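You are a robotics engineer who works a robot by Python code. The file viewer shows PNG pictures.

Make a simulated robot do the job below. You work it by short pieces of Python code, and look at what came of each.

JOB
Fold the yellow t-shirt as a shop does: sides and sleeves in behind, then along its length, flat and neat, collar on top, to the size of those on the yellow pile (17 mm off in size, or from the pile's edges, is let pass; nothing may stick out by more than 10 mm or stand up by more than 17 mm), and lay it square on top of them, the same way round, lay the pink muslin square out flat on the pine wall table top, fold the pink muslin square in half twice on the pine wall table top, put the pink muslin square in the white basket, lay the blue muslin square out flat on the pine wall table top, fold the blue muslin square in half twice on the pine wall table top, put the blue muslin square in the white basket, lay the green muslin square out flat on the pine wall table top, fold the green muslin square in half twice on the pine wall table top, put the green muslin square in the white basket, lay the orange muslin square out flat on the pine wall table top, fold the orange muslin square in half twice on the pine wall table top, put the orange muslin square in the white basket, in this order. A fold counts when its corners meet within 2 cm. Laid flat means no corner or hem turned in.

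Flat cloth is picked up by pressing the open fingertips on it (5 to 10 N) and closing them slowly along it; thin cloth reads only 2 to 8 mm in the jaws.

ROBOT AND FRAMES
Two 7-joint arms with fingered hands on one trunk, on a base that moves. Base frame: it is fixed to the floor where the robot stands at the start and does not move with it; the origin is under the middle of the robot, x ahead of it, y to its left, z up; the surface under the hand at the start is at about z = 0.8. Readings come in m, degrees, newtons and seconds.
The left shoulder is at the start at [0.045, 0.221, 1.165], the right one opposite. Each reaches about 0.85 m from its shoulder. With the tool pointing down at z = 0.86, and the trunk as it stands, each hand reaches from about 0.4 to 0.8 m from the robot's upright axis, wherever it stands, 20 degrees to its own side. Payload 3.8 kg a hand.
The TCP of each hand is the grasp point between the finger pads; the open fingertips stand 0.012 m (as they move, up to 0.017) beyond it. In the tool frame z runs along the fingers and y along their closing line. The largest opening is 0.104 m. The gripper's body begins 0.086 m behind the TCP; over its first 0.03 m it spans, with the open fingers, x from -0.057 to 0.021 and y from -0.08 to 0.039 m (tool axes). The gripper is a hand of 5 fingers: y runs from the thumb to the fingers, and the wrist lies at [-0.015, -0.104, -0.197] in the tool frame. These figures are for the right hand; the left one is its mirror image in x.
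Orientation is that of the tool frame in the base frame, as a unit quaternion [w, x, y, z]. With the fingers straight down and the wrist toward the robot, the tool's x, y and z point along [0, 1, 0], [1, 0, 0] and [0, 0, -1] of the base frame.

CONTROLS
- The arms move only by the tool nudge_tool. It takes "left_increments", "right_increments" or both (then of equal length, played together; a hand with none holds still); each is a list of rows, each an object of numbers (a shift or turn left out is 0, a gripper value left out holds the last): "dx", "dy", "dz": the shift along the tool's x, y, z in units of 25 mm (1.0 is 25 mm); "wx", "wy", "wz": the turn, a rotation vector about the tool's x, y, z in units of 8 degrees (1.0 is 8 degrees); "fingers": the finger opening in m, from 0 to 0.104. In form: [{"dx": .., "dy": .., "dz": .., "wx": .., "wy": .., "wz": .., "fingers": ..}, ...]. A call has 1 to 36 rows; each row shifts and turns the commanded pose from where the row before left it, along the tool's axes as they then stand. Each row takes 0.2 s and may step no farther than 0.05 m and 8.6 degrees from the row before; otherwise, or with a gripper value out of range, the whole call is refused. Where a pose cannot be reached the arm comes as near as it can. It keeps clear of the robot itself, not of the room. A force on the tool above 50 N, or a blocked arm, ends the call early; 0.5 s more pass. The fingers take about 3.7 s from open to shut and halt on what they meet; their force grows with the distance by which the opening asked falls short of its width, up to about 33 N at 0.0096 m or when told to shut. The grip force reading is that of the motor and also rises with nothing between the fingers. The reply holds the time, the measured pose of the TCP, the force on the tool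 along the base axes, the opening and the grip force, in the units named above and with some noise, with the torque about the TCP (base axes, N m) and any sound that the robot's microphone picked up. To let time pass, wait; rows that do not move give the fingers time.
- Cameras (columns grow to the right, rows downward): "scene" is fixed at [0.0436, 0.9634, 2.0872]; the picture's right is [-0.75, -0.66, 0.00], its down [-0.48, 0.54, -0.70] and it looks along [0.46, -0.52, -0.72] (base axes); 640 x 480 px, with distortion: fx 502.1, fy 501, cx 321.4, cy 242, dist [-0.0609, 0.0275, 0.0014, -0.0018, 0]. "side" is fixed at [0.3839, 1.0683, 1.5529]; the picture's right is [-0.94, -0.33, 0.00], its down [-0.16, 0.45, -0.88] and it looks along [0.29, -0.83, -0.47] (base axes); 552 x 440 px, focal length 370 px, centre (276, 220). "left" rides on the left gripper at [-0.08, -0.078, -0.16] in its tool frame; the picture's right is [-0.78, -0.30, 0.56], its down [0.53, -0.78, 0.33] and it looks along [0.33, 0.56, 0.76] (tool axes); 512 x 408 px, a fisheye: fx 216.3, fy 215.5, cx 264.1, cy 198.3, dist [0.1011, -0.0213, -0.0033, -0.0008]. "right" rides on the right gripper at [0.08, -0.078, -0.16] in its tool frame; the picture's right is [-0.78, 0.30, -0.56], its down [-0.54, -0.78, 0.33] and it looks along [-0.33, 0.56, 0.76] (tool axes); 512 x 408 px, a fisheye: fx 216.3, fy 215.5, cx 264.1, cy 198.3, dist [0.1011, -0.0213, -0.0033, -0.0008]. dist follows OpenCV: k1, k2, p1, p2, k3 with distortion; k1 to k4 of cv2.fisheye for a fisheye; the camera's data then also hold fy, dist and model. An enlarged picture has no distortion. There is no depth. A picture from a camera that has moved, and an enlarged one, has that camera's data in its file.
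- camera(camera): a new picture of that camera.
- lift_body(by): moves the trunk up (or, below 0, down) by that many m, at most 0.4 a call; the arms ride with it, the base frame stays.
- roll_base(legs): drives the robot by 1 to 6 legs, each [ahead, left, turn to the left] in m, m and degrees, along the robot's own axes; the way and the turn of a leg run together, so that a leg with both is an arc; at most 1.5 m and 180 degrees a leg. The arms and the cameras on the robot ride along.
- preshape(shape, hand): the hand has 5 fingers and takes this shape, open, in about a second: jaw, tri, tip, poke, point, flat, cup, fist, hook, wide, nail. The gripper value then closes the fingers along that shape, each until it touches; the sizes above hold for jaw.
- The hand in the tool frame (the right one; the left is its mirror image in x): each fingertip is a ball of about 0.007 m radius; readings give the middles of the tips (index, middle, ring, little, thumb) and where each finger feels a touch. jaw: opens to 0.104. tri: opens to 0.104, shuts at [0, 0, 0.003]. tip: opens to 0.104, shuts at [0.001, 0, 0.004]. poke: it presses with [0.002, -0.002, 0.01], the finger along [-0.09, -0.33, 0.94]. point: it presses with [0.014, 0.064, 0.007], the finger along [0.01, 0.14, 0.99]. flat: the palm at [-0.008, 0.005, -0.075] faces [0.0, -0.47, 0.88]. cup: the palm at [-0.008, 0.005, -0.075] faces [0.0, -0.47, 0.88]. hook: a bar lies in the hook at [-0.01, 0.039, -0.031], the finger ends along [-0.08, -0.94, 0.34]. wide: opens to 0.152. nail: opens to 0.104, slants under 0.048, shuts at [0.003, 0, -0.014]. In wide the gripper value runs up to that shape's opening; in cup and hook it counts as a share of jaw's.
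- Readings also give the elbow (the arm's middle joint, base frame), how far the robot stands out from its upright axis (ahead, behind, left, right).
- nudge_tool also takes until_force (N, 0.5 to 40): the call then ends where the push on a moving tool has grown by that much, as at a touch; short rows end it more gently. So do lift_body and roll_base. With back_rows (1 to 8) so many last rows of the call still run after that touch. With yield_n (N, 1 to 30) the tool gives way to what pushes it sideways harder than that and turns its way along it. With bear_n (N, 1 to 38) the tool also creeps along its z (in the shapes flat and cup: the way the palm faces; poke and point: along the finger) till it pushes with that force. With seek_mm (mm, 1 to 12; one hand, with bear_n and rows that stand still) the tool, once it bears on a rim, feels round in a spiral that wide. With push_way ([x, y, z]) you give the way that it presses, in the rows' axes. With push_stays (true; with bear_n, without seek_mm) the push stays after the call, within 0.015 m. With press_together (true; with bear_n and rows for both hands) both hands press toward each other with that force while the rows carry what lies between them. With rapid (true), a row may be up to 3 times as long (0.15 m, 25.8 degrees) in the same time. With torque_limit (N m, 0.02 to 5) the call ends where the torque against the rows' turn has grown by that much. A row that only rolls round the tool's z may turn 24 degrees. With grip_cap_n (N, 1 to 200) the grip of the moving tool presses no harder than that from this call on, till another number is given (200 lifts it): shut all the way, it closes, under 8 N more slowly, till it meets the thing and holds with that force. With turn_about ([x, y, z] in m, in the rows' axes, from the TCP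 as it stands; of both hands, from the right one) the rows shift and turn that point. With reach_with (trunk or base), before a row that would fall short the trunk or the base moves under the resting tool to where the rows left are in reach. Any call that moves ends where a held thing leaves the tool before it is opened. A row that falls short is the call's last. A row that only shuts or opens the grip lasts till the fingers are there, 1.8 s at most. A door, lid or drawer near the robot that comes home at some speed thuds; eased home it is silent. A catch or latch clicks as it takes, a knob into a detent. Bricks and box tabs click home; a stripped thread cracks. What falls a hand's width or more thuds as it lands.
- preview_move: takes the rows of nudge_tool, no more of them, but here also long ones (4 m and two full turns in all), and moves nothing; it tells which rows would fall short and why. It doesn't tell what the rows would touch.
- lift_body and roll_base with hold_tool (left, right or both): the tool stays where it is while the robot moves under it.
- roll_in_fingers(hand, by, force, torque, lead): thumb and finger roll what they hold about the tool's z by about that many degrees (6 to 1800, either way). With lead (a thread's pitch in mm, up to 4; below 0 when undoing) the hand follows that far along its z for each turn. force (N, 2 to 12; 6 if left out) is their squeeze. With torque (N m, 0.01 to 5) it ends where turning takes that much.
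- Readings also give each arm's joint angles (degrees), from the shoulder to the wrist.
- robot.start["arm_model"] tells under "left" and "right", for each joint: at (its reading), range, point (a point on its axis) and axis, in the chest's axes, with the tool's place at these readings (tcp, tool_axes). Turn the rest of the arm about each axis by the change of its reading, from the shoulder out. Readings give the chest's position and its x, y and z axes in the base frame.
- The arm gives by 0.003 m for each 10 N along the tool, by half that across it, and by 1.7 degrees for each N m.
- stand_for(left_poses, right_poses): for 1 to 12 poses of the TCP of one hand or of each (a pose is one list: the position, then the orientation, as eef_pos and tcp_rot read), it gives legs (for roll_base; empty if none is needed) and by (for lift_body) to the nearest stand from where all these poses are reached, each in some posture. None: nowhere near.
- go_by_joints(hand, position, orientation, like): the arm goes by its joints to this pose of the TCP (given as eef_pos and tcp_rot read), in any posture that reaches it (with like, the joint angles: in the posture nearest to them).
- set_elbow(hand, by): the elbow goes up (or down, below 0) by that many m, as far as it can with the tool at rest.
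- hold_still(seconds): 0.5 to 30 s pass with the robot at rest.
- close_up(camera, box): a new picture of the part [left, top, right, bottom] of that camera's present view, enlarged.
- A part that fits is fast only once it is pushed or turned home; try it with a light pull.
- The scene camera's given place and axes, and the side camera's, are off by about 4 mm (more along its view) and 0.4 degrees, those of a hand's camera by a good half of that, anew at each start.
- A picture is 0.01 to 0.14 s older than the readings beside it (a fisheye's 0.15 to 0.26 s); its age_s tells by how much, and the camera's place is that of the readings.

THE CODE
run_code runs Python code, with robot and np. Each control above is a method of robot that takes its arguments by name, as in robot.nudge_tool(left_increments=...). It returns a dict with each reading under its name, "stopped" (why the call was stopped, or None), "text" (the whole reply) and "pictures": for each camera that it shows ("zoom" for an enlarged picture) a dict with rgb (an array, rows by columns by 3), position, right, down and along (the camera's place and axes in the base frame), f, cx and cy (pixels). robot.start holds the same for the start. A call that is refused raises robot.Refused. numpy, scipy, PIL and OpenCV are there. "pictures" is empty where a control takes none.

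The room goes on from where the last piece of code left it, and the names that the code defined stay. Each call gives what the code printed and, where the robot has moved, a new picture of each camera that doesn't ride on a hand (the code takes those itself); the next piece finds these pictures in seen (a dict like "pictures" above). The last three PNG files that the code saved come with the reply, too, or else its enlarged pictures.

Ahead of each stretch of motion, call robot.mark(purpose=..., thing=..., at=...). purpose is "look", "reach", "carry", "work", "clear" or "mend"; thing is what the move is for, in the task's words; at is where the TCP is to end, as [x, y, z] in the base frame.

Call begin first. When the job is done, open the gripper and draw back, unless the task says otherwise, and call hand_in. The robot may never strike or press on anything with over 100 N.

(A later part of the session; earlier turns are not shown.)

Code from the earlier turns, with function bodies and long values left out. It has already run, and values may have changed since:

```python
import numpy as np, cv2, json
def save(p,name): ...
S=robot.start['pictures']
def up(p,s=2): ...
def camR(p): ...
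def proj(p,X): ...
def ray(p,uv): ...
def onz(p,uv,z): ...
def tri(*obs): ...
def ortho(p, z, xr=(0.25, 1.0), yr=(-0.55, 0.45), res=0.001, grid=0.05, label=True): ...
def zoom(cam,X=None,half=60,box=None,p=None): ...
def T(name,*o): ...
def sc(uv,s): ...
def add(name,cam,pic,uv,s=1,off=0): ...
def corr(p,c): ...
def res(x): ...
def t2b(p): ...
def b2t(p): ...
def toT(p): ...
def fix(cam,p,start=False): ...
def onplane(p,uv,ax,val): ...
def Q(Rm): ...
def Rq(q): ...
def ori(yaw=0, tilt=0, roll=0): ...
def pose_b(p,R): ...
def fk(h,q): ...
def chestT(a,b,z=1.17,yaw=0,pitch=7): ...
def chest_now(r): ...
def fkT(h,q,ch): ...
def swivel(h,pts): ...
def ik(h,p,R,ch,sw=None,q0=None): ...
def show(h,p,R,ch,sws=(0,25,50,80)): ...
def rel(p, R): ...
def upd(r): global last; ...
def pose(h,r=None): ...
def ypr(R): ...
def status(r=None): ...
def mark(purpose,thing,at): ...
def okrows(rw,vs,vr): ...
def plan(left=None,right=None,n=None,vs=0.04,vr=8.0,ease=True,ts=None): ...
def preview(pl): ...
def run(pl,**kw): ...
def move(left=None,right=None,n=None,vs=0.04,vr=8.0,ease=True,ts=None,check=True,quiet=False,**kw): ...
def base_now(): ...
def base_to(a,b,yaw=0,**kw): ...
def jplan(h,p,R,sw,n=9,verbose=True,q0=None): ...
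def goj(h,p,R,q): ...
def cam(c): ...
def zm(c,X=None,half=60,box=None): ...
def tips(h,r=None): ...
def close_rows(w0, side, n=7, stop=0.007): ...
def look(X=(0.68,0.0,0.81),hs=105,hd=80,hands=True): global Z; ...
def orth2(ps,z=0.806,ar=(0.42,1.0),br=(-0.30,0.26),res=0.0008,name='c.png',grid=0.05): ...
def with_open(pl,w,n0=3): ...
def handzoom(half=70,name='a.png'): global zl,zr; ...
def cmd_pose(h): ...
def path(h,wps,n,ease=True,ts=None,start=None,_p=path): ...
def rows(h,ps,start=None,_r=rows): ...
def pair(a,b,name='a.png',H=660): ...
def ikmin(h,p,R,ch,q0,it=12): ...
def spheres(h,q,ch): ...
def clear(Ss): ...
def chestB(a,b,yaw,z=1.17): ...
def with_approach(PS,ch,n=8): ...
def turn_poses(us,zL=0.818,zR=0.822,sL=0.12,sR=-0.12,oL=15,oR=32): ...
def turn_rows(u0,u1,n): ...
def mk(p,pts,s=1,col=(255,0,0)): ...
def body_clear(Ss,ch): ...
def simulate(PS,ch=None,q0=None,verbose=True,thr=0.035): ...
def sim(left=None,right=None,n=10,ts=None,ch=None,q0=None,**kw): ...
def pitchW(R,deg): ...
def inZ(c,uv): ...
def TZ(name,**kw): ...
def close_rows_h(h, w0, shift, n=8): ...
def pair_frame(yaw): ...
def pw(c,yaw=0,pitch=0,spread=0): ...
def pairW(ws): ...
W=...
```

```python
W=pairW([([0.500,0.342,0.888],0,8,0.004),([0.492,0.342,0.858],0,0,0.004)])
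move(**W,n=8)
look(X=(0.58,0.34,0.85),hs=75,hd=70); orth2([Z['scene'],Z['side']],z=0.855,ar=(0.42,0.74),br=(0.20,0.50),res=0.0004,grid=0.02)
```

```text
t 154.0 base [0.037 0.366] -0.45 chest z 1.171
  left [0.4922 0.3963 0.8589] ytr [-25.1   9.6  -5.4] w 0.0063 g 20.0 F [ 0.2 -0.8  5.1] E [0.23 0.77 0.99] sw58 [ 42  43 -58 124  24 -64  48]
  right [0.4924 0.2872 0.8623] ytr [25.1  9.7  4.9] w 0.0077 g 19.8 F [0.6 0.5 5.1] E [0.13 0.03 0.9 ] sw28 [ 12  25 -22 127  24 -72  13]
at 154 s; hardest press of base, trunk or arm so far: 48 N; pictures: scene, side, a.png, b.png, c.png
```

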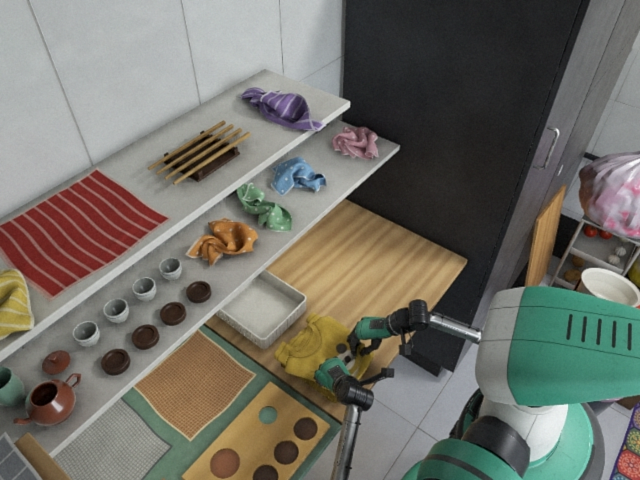

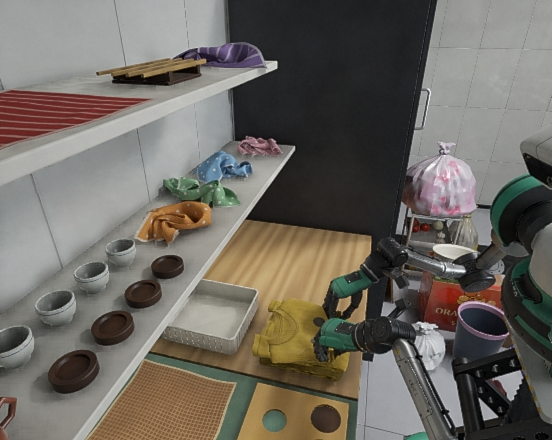

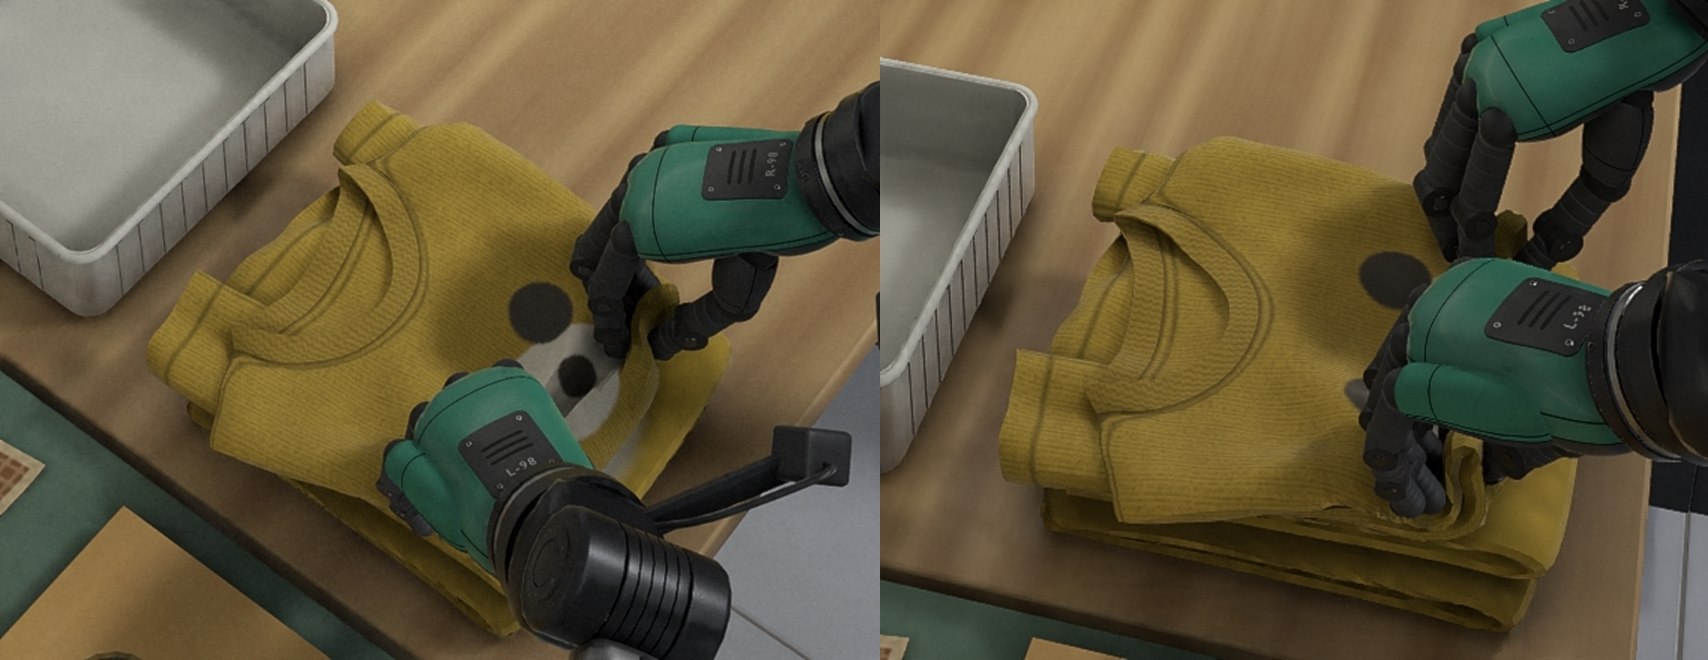

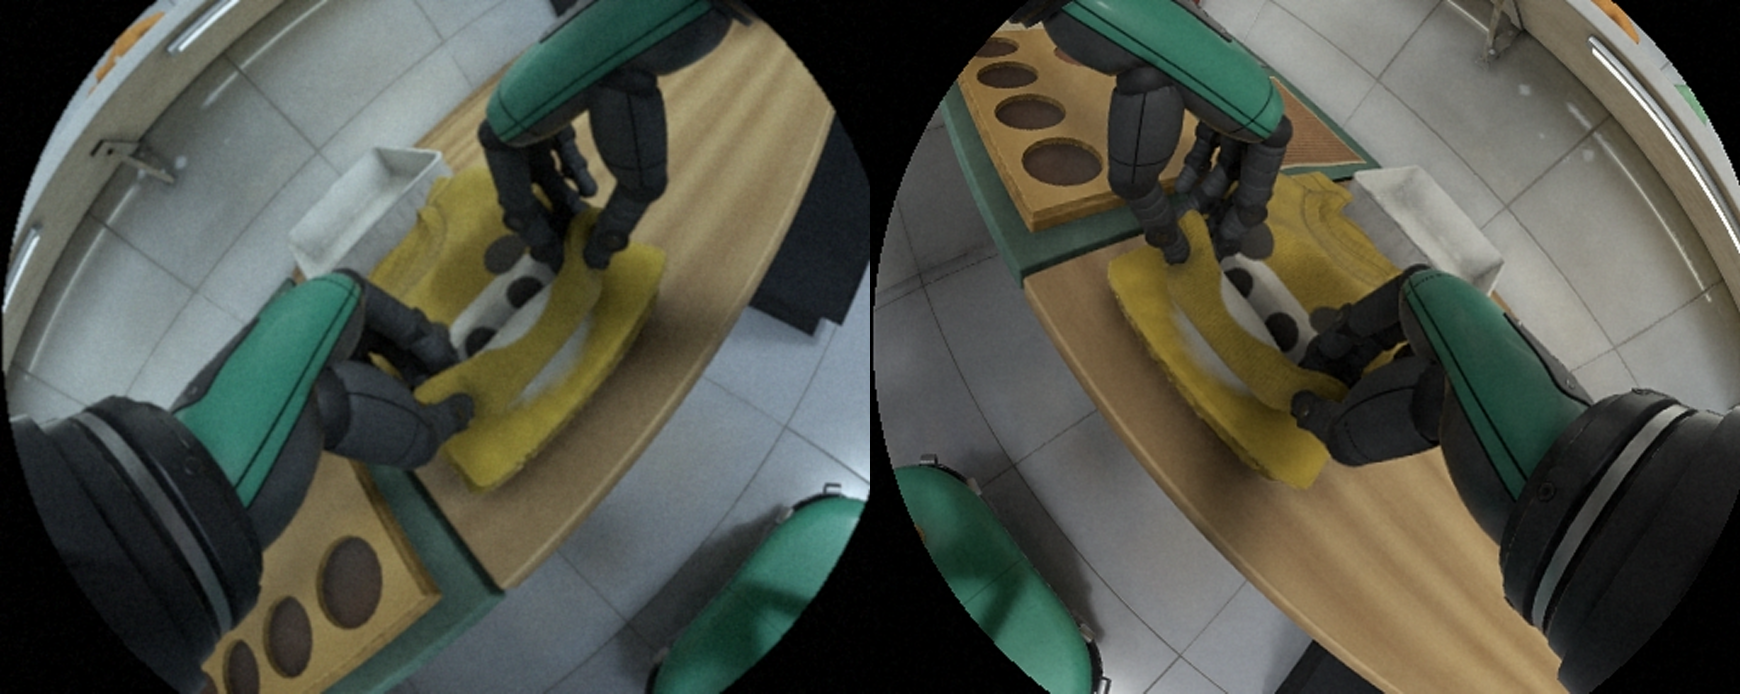

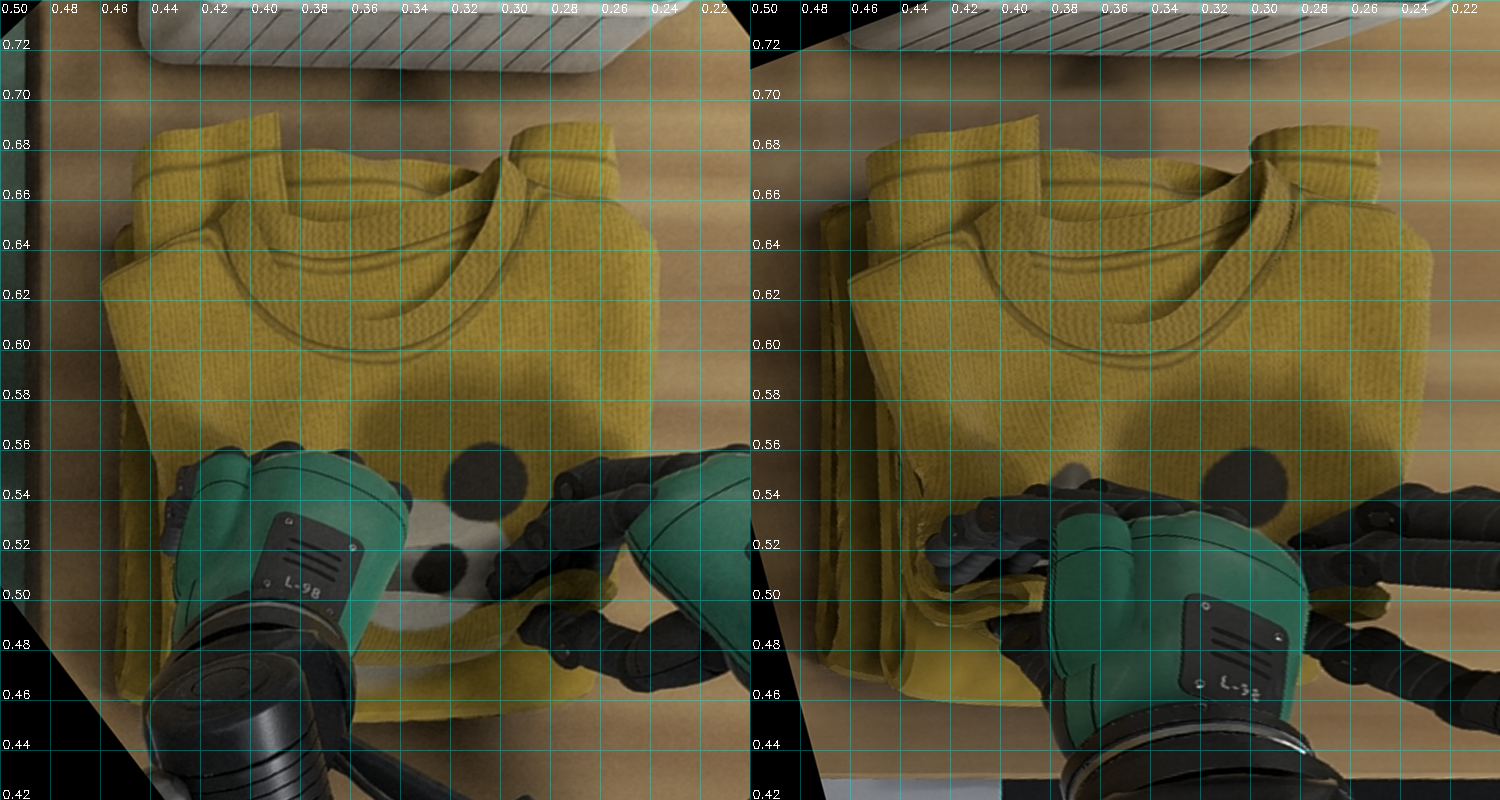

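```python
W1=pairW([([0.50,0.342,0.90],0,10,0.004),([0.525,0.335,0.99],0,20,0.004),([0.535,0.30,1.065],0,22,0.004)])
e,aa,w,q1=sim(**W1,n=8)
ch=chestB(-0.045,0.10,0)
W2=pairW([([0.385,0.03,1.04],0,14,0.004),([0.365,0.03,0.99],0,0,0.004),([0.375,0.03,0.95],0,-10,0.004),([0.45,0.03,0.935],0,-14,0.004),([0.54,0.03,0.88],0,-18,0.004),([0.582,0.03,0.83],0,-18,0.004)])
e,aa,w,q2=sim(**W2,n=16,ch=ch,q0=q1)
```

```text
err {'left': 0, 'right': 0} arm-arm (0.026, 'cam', 'cam', 0) {}
   left [ 61.  32. -53. 129.  20. -79.  45.] sw56 E [0.31 0.72 1.03]
   right [ 30.  27. -11. 136.  31. -80.  10.] sw29 E [0.21 0.02 0.94]
err {'left': 0, 'right': 0.0195} arm-arm (0.026, 'cam', 'cam', 0) {}
   left [ 64.   9. -52.  58.  50. -63.  15.] sw47 E [0.25 0.34 1.02]
   right [ 52.  16. -27.  67.  44. -74.  -2.] sw31 E [ 0.22 -0.19  0.98]
at 154 s; hardest press of base, trunk or arm so far: 48 N; pictures: none, as the robot has not moved
```

```python
save(np.hstack([ortho(fix('right',S['right'],True),0.0,(-0.8,0.6),(-0.7,0.7),0.002,0.1),ortho(fix('scene',seen['scene']),0.0,(-0.8,0.6),(-0.7,0.7),0.002,0.1)]),'a.png')
for base in((-0.085,0.08,0),(-0.07,0.10,0)):
    e,aa,w,q2=sim(**W2,n=16,ch=chestB(*base),q0=q1)
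```

```text
err {'left': 0.0002, 'right': 0.0001} arm-arm (0.026, 'cam', 'cam', 0) {}
   left [ 71.   3. -51.  38.  56. -59.   4.] sw47 E [0.23 0.29 1.05]
   right [ 61.   7. -24.  48.  40. -70.  -9.] sw24 E [ 0.21 -0.17  1.01]
err {'left': 0.0001, 'right': 0} arm-arm (0.026, 'cam', 'cam', 0) {}
   left [ 68.   4. -51.  45.  53. -61.   9.] sw46 E [0.24 0.32 1.04]
   right [ 56.  11. -23.  56.  41. -73.  -8.] sw25 E [ 0.21 -0.17  1.  ]
at 154 s; hardest press of base, trunk or arm so far: 48 N; pictures: a.png
```

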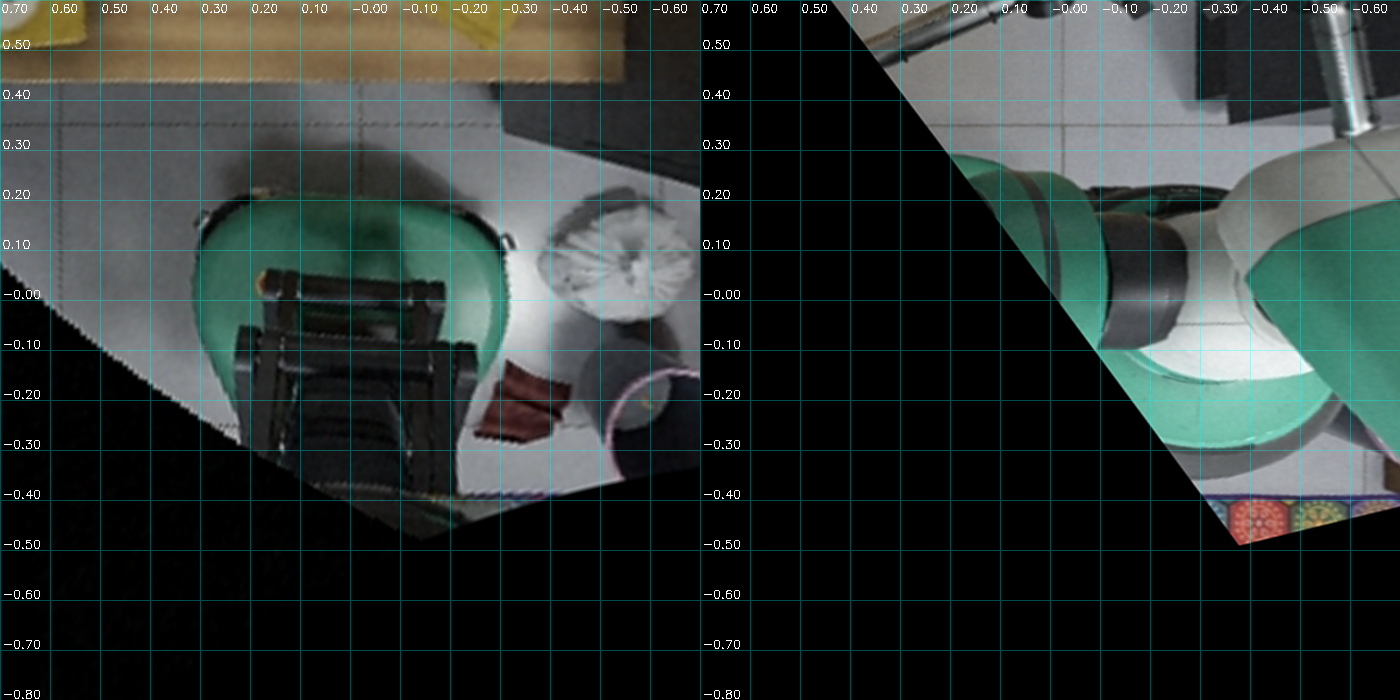

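```python
mark('mend','yellow t-shirt',[0.58,0.085,0.83])
move(**W1,n=11,quiet=True)
base_to(-0.06,0.10,0)
W2a=pairW([([0.392,0.03,1.04],0,14,0.004),([0.372,0.03,0.99],0,0,0.004),([0.378,0.03,0.95],0,-10,0.004)])
e,aa,w,q2=sim(**W2a,n=10)
move(**W2a,n=9)
look(X=(0.42,0.03,0.86),hs=80,hd=70)
```

```text
t 160.2 base [-0.059  0.111] -0.35 chest z 1.171
  left [0.4385 0.0878 1.063 ] ytr [-25.5  28.8   4.4] w 0.0053 g 20.1 F [-0.9  0.1 -0.4] E [0.21 0.46 1.03] sw56 [ 61  32 -53 129  21 -79  45]
  right [ 0.439  -0.0212  1.0665] ytr [24.9 29.3 -4.5] w 0.007 g 20.1 F [ 0.  -0.8 -0.2] E [ 0.11 -0.25  0.94] sw30 [ 30  28 -12 136  31 -80  10]
err {'left': 0, 'right': 0} arm-arm (0.025, 'cam', 'cam', 0) {}
   left [ 53.  29. -52. 123.  40. -87.  48.] sw51 E [0.19 0.45 1.  ]
   right [ 25.  27. -13. 130.  42. -97.  17.] sw30 E [ 0.09 -0.25  0.93]
t 163.5 base [-0.059  0.111] -0.35 chest z 1.17
  left [0.3781 0.0857 0.9484] ytr [-24.1   0.2  -9.5] w 0.0053 g 19.9 F [ 0.1 -0.1 -0.3] E [0.19 0.45 0.99] sw51 [ 53  30 -52 123  40 -87  48]
  right [ 0.3783 -0.0248  0.9514] ytr [23.7  0.3  8.9] w 0.007 g 19.4 F [-0.  -0.6 -0.1] E [ 0.09 -0.25  0.93] sw30 [ 26  28 -13 130  42 -97  17]
at 164 s; hardest press of base, trunk or arm so far: 48 N; pictures: scene, side, a.png, b.png
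```

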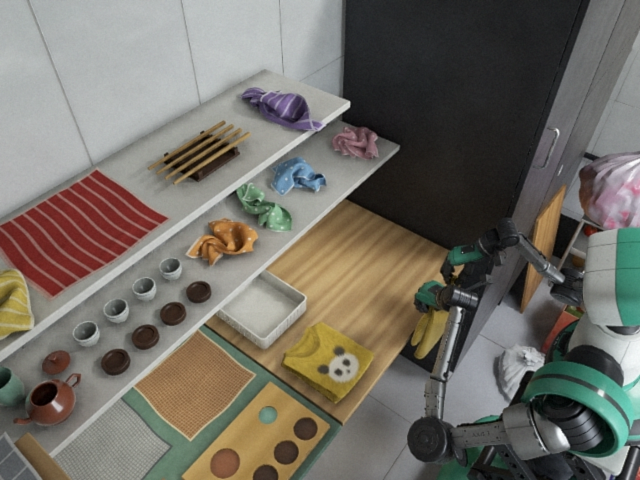

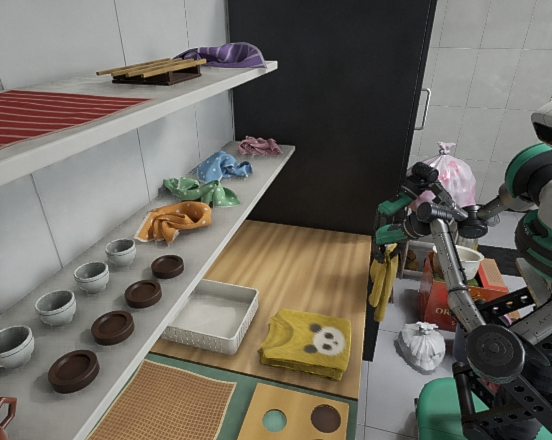

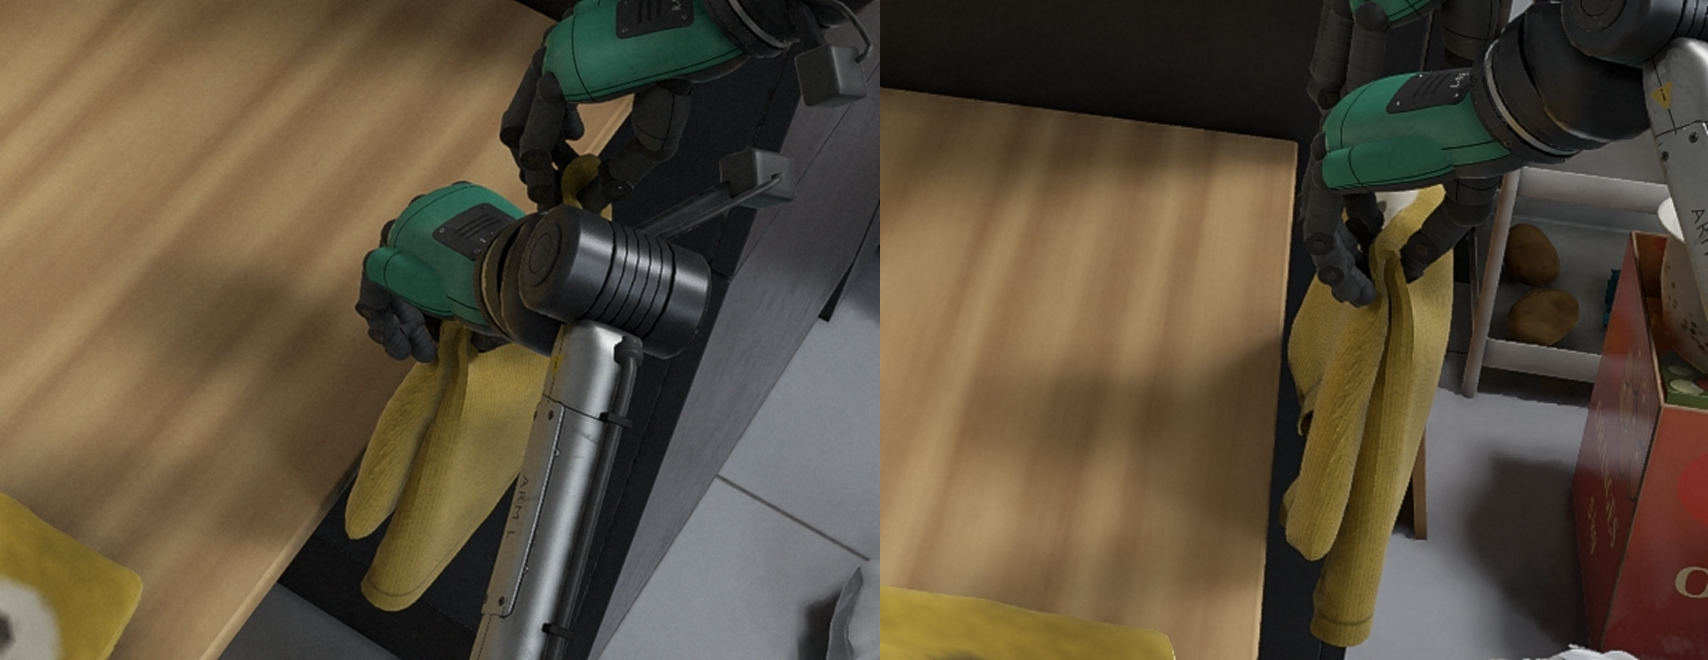

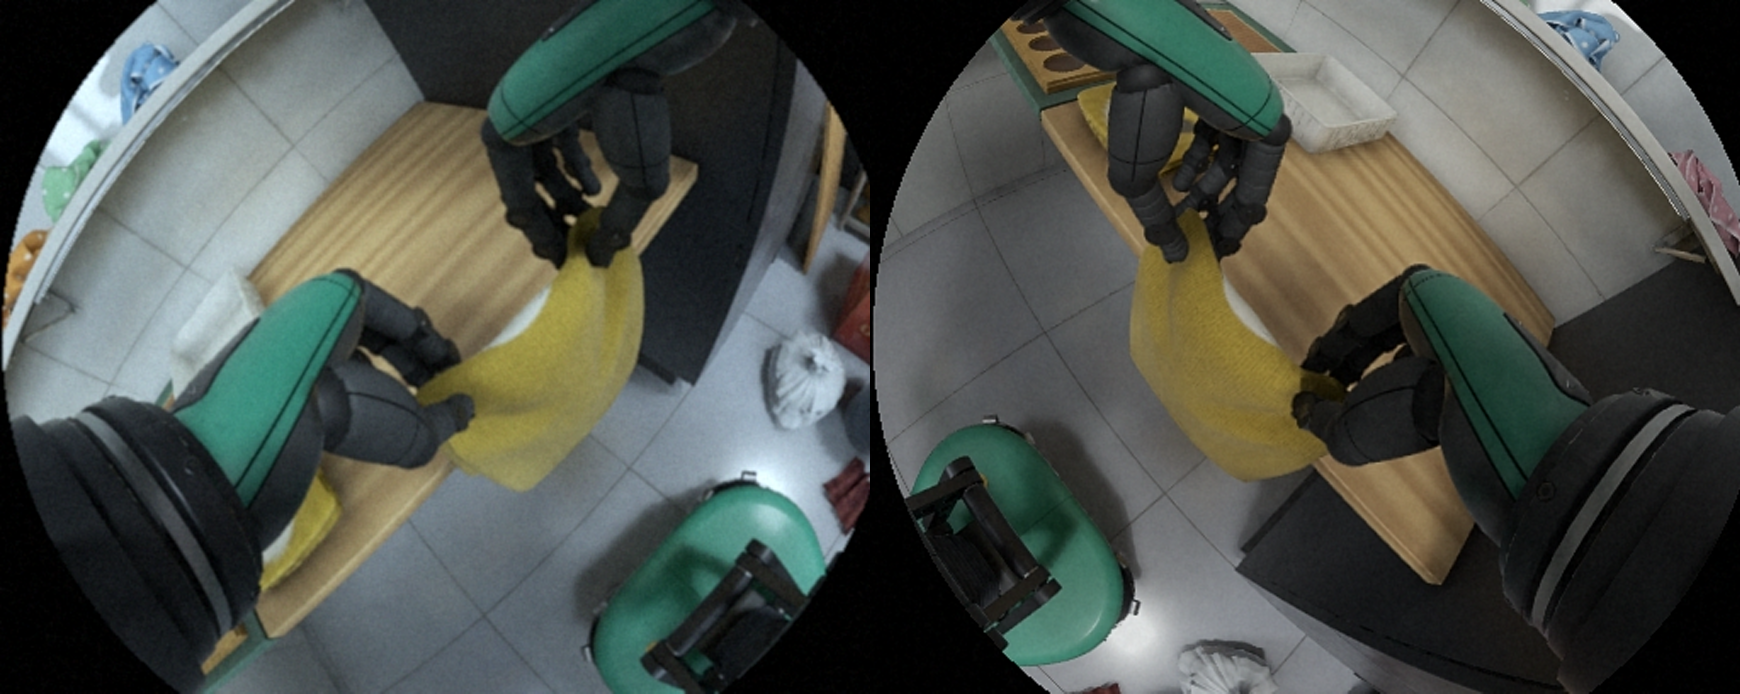

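```python
W2b=pairW([([0.395,0.03,0.922],0,-12,0.004),([0.45,0.03,0.915],0,-14,0.004),([0.525,0.03,0.878],0,-17,0.004),([0.582,0.03,0.828],0,-18,0.004)])
e,aa,w,q2=sim(**W2b,n=10)
move(**W2b,n=14)
look(X=(0.50,0.03,0.82),hs=70,hd=60); orth2([Z['scene'],Z['left'],Z['right']],z=0.82,ar=(0.34,0.66),br=(-0.12,0.18),res=0.0005,grid=0.02)
```

```text
err {'left': 0.0001, 'right': 0} arm-arm (0.026, 'cam', 'cam', 0) {}
   left [ 65.   7. -52.  53.  51. -62.  13.] sw47 E [0.25 0.34 1.03]
   right [ 53.  13. -23.  62.  41. -74.  -6.] sw26 E [ 0.21 -0.17  0.99]
t 167.8 base [-0.059  0.111] -0.35 chest z 1.17
  left [0.5832 0.0847 0.8269] ytr [-22.7  -7.  -12.6] w 0.0053 g 20.1 F [-0.1 -0.2  0.1] E [0.25 0.33 1.03] sw46 [ 65   7 -51  53  50 -62  13]
  right [ 0.5821 -0.0247  0.8289] ytr [22.2 -7.2 12.5] w 0.007 g 20.0 F [-0.2 -0.4  0.3] E [ 0.21 -0.17  0.99] sw26 [ 53  13 -23  62  42 -74  -6]
at 168 s; hardest press of base, trunk or arm so far: 48 N; pictures: scene, side, a.png, b.png, c.png
```

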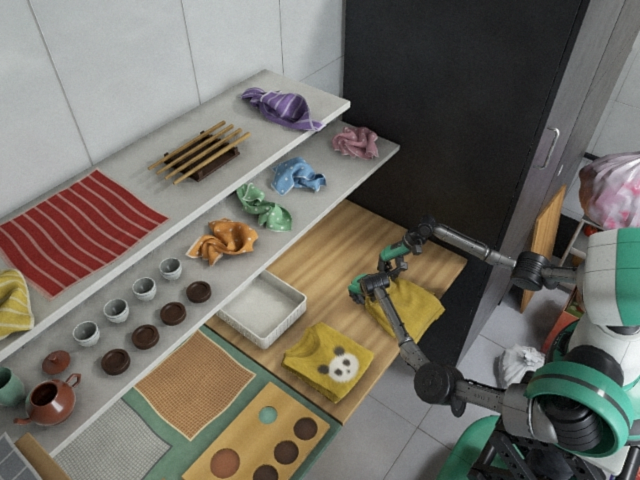

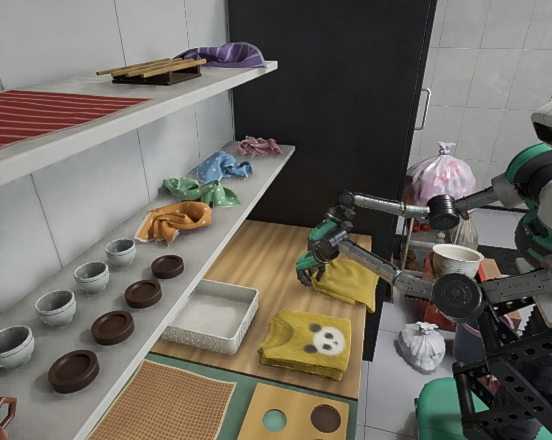

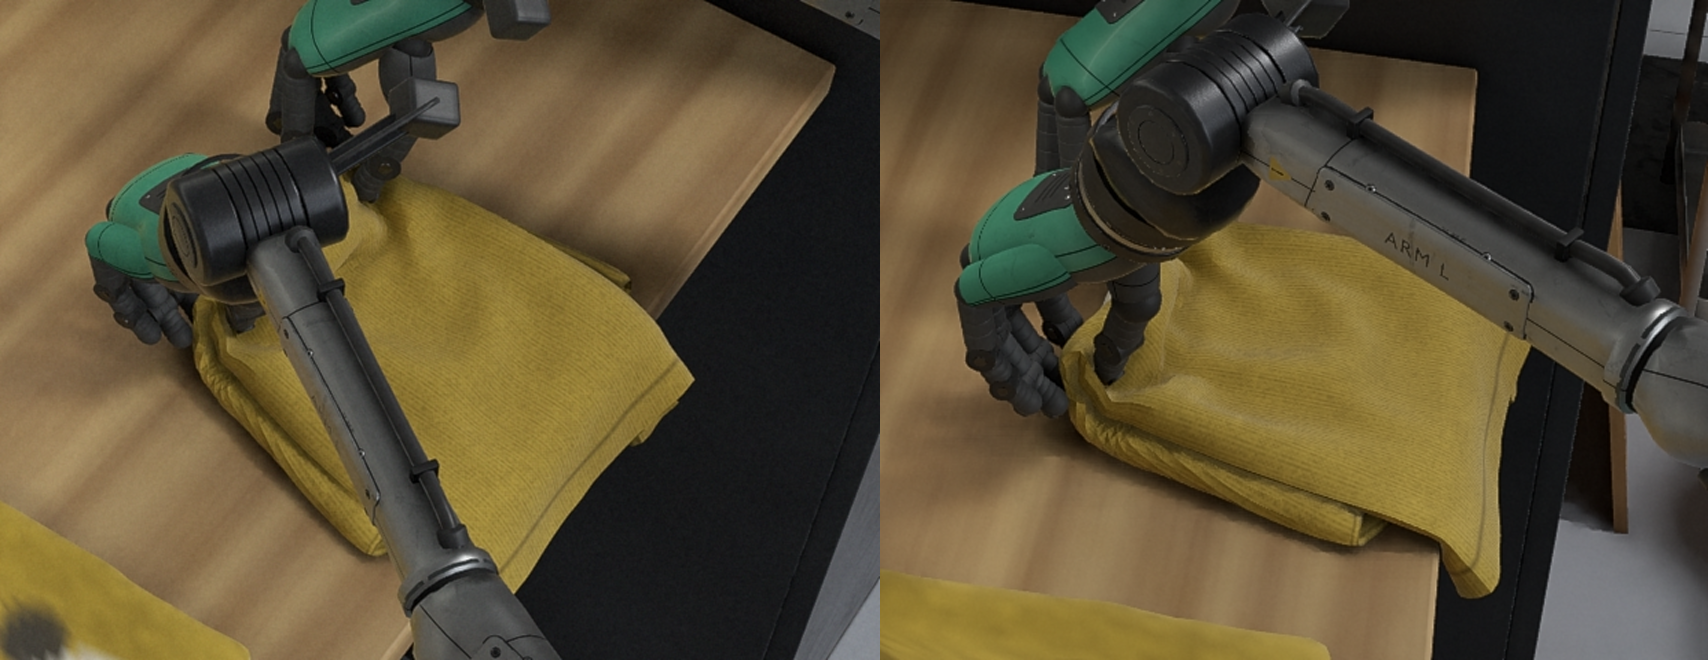

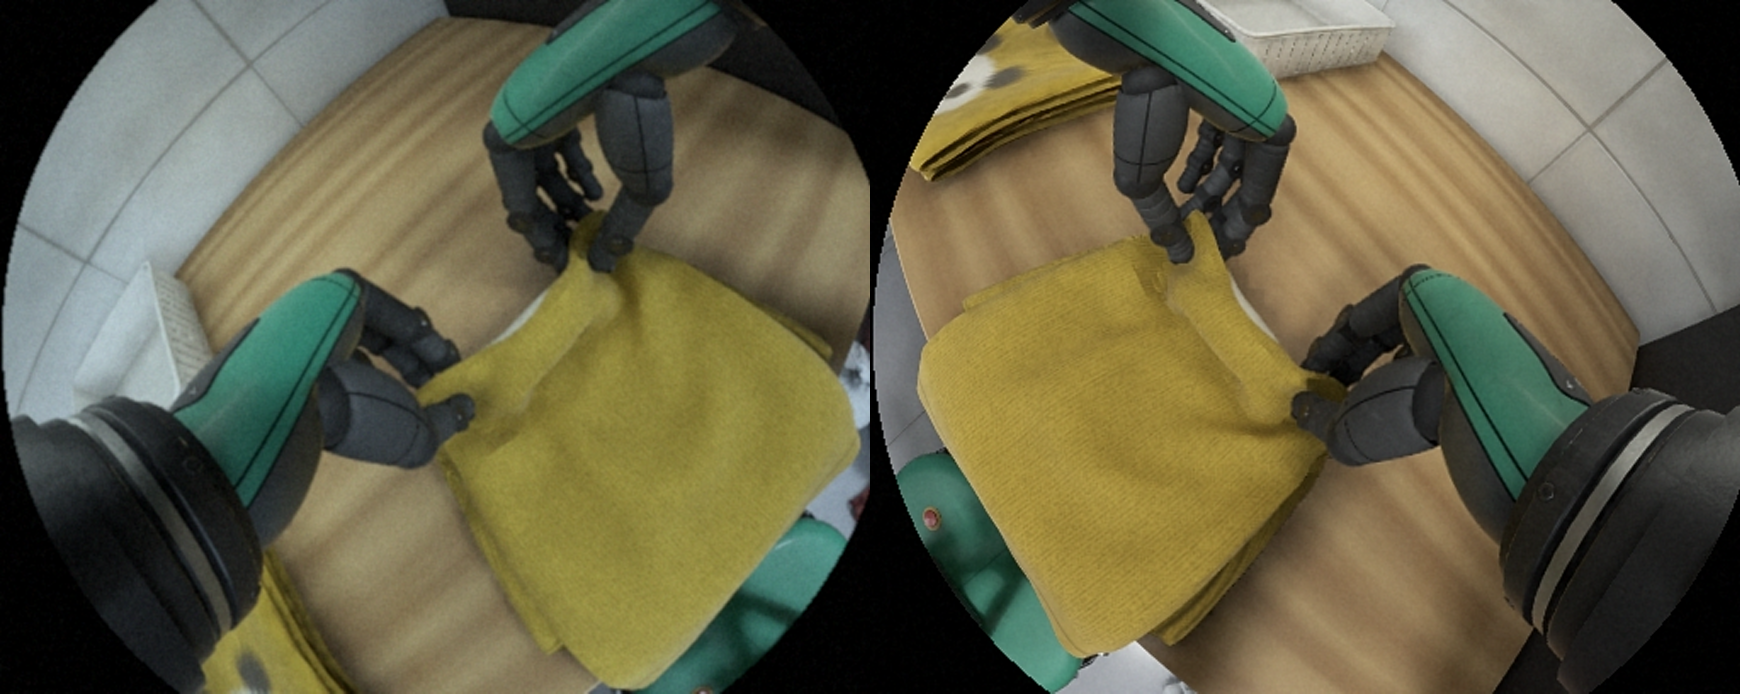

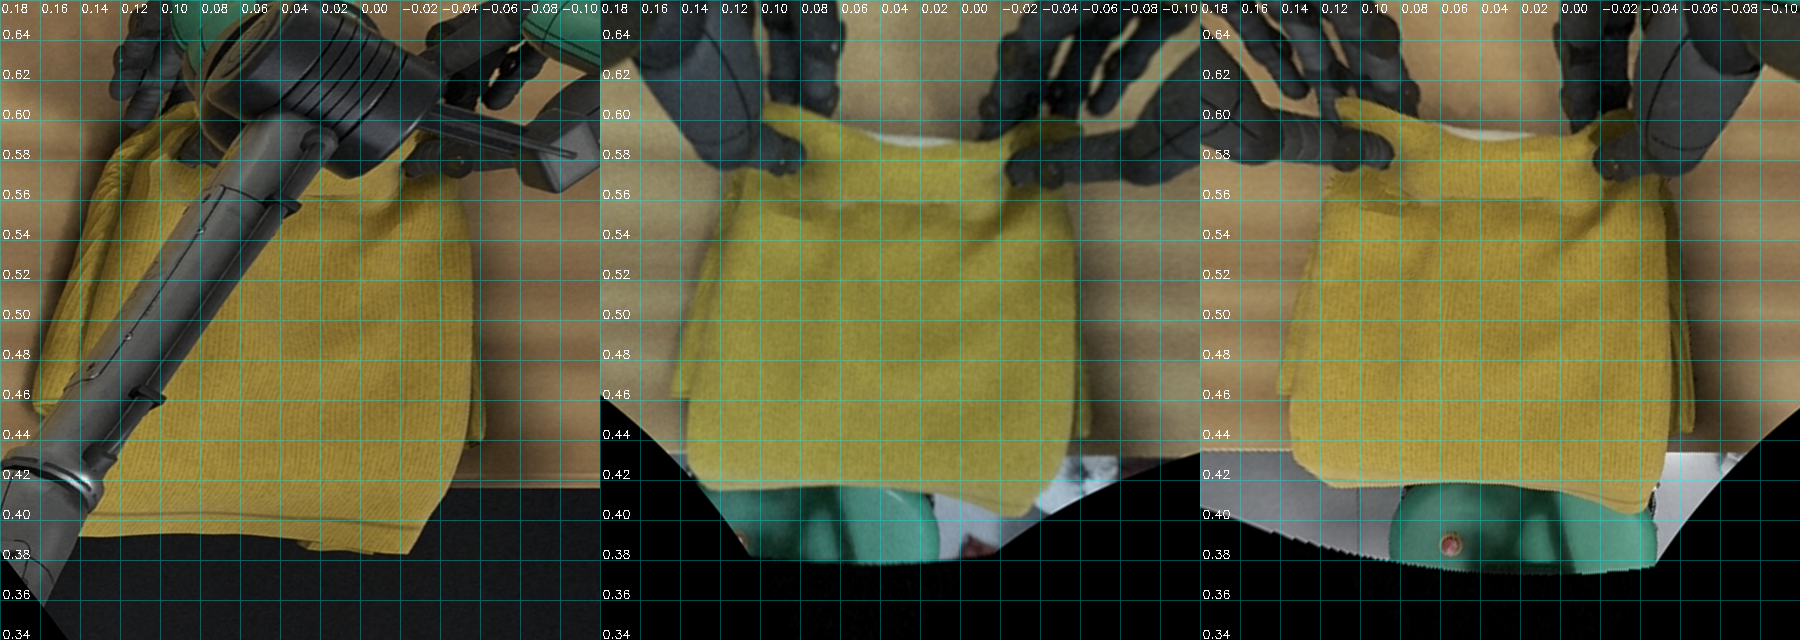

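```python
import inspect
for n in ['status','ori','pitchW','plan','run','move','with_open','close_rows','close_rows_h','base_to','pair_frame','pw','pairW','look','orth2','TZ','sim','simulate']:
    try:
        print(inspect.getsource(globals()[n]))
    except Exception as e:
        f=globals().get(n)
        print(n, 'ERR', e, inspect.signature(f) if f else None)
status()
look((0.53,0.04,0.82),0.25,0.25)
```

```text
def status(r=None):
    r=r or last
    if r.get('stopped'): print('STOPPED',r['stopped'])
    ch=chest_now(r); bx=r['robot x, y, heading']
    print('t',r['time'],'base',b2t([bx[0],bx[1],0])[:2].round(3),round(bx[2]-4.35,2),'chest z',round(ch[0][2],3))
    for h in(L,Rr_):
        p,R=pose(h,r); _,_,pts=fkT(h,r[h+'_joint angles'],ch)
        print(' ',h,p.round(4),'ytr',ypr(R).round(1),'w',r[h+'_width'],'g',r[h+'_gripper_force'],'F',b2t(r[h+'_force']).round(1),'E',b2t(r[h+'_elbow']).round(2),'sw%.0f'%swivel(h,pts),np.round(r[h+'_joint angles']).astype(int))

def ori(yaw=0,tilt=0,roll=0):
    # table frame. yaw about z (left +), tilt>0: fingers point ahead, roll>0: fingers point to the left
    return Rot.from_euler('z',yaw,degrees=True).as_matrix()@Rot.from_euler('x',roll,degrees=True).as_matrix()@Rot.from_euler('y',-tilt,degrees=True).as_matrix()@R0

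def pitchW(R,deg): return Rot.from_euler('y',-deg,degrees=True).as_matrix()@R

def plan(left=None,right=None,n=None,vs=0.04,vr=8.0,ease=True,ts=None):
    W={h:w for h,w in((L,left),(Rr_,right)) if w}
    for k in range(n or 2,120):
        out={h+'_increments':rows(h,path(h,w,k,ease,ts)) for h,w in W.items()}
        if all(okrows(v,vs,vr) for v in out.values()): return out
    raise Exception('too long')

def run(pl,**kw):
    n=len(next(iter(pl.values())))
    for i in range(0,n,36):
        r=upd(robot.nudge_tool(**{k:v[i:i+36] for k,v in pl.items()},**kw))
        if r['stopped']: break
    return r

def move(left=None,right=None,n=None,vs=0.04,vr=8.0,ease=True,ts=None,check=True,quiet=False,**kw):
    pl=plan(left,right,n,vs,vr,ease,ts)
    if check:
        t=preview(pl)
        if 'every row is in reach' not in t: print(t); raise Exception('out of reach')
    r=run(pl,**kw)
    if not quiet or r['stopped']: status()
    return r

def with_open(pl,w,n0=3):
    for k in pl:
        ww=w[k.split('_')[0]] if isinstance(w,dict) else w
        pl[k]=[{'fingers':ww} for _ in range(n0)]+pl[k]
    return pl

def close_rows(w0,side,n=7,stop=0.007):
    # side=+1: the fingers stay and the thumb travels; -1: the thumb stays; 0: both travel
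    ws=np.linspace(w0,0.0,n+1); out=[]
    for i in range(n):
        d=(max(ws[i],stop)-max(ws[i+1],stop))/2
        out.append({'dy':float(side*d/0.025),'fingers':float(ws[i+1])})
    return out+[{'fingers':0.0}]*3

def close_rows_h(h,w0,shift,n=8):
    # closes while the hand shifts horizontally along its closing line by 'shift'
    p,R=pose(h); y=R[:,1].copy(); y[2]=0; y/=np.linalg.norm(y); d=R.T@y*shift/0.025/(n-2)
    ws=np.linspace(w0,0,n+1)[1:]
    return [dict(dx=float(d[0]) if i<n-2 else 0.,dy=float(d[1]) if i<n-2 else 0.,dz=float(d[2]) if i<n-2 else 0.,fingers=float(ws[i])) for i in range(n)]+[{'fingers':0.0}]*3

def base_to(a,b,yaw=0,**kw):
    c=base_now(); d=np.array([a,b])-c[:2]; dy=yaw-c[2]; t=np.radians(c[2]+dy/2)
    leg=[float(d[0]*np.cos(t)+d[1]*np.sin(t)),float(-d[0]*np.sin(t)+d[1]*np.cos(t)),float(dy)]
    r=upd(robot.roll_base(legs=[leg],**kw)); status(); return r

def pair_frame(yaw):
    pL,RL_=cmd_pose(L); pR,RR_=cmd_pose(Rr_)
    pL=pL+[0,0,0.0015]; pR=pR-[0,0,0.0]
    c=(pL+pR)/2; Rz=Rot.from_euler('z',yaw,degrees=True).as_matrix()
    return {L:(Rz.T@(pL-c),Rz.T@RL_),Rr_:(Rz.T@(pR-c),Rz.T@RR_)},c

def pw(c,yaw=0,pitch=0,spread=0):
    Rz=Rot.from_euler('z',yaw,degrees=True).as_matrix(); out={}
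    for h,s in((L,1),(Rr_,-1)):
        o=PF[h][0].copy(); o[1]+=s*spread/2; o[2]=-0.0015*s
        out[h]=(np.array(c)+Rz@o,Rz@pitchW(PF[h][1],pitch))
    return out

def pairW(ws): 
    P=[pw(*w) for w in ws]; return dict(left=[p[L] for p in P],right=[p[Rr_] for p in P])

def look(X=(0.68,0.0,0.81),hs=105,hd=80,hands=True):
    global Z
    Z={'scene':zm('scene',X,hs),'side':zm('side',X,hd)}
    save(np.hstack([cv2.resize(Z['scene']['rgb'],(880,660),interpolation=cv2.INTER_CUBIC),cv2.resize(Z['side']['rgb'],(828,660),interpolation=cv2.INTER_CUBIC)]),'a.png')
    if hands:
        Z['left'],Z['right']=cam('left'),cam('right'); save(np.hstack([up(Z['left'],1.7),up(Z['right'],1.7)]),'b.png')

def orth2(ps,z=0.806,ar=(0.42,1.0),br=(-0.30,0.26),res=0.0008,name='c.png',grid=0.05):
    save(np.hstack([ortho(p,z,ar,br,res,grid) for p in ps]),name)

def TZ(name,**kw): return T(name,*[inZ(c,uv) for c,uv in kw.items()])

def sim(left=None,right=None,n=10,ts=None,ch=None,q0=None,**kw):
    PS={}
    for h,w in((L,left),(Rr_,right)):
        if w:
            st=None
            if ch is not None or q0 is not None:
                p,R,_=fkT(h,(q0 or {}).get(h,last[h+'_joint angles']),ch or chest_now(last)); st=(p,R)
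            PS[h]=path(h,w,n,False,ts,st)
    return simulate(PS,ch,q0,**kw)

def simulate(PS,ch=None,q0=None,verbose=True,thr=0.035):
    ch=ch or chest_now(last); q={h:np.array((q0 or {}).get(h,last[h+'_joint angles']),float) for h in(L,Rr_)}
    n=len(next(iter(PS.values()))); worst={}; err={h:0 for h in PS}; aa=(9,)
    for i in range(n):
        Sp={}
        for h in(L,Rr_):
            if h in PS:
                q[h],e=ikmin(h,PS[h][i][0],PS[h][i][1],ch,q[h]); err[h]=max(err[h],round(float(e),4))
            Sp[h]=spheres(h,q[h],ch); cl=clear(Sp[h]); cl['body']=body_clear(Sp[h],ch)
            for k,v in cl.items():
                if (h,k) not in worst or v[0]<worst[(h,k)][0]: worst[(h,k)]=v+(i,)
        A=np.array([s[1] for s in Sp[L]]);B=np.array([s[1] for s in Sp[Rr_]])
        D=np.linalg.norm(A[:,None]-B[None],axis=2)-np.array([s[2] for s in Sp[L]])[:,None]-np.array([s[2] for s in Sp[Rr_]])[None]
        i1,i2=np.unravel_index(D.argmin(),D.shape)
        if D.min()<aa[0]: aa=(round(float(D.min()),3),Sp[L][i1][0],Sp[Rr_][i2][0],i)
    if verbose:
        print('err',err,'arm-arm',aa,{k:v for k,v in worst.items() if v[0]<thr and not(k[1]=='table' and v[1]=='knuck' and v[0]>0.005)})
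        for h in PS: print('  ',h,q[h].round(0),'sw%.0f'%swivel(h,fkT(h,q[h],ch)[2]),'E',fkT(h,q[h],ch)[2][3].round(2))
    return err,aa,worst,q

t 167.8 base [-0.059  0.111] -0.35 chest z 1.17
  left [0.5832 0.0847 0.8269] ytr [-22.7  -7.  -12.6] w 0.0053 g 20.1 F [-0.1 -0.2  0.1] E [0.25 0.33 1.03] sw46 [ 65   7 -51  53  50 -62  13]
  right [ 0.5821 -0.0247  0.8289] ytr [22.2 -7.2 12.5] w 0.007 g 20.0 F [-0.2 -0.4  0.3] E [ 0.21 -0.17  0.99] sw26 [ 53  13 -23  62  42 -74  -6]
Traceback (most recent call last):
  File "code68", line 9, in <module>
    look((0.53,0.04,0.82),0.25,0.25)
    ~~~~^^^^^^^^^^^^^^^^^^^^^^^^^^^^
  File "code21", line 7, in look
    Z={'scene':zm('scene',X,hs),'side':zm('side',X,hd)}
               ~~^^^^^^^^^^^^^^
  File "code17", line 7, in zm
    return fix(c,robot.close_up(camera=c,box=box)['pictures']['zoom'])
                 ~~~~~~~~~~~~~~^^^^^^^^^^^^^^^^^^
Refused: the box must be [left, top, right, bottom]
at 168 s; hardest press of base, trunk or arm so far: 48 N; pictures: none, as the robot has not moved
```

```python
look((0.53,0.04,0.82),90,75)
orth2([Z['scene'],Z['side']],0.81,(0.34,0.76),(-0.15,0.25),0.0006)
```

```text
at 168 s; hardest press of base, trunk or arm so far: 48 N; pictures: a.png, b.png, c.png
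```

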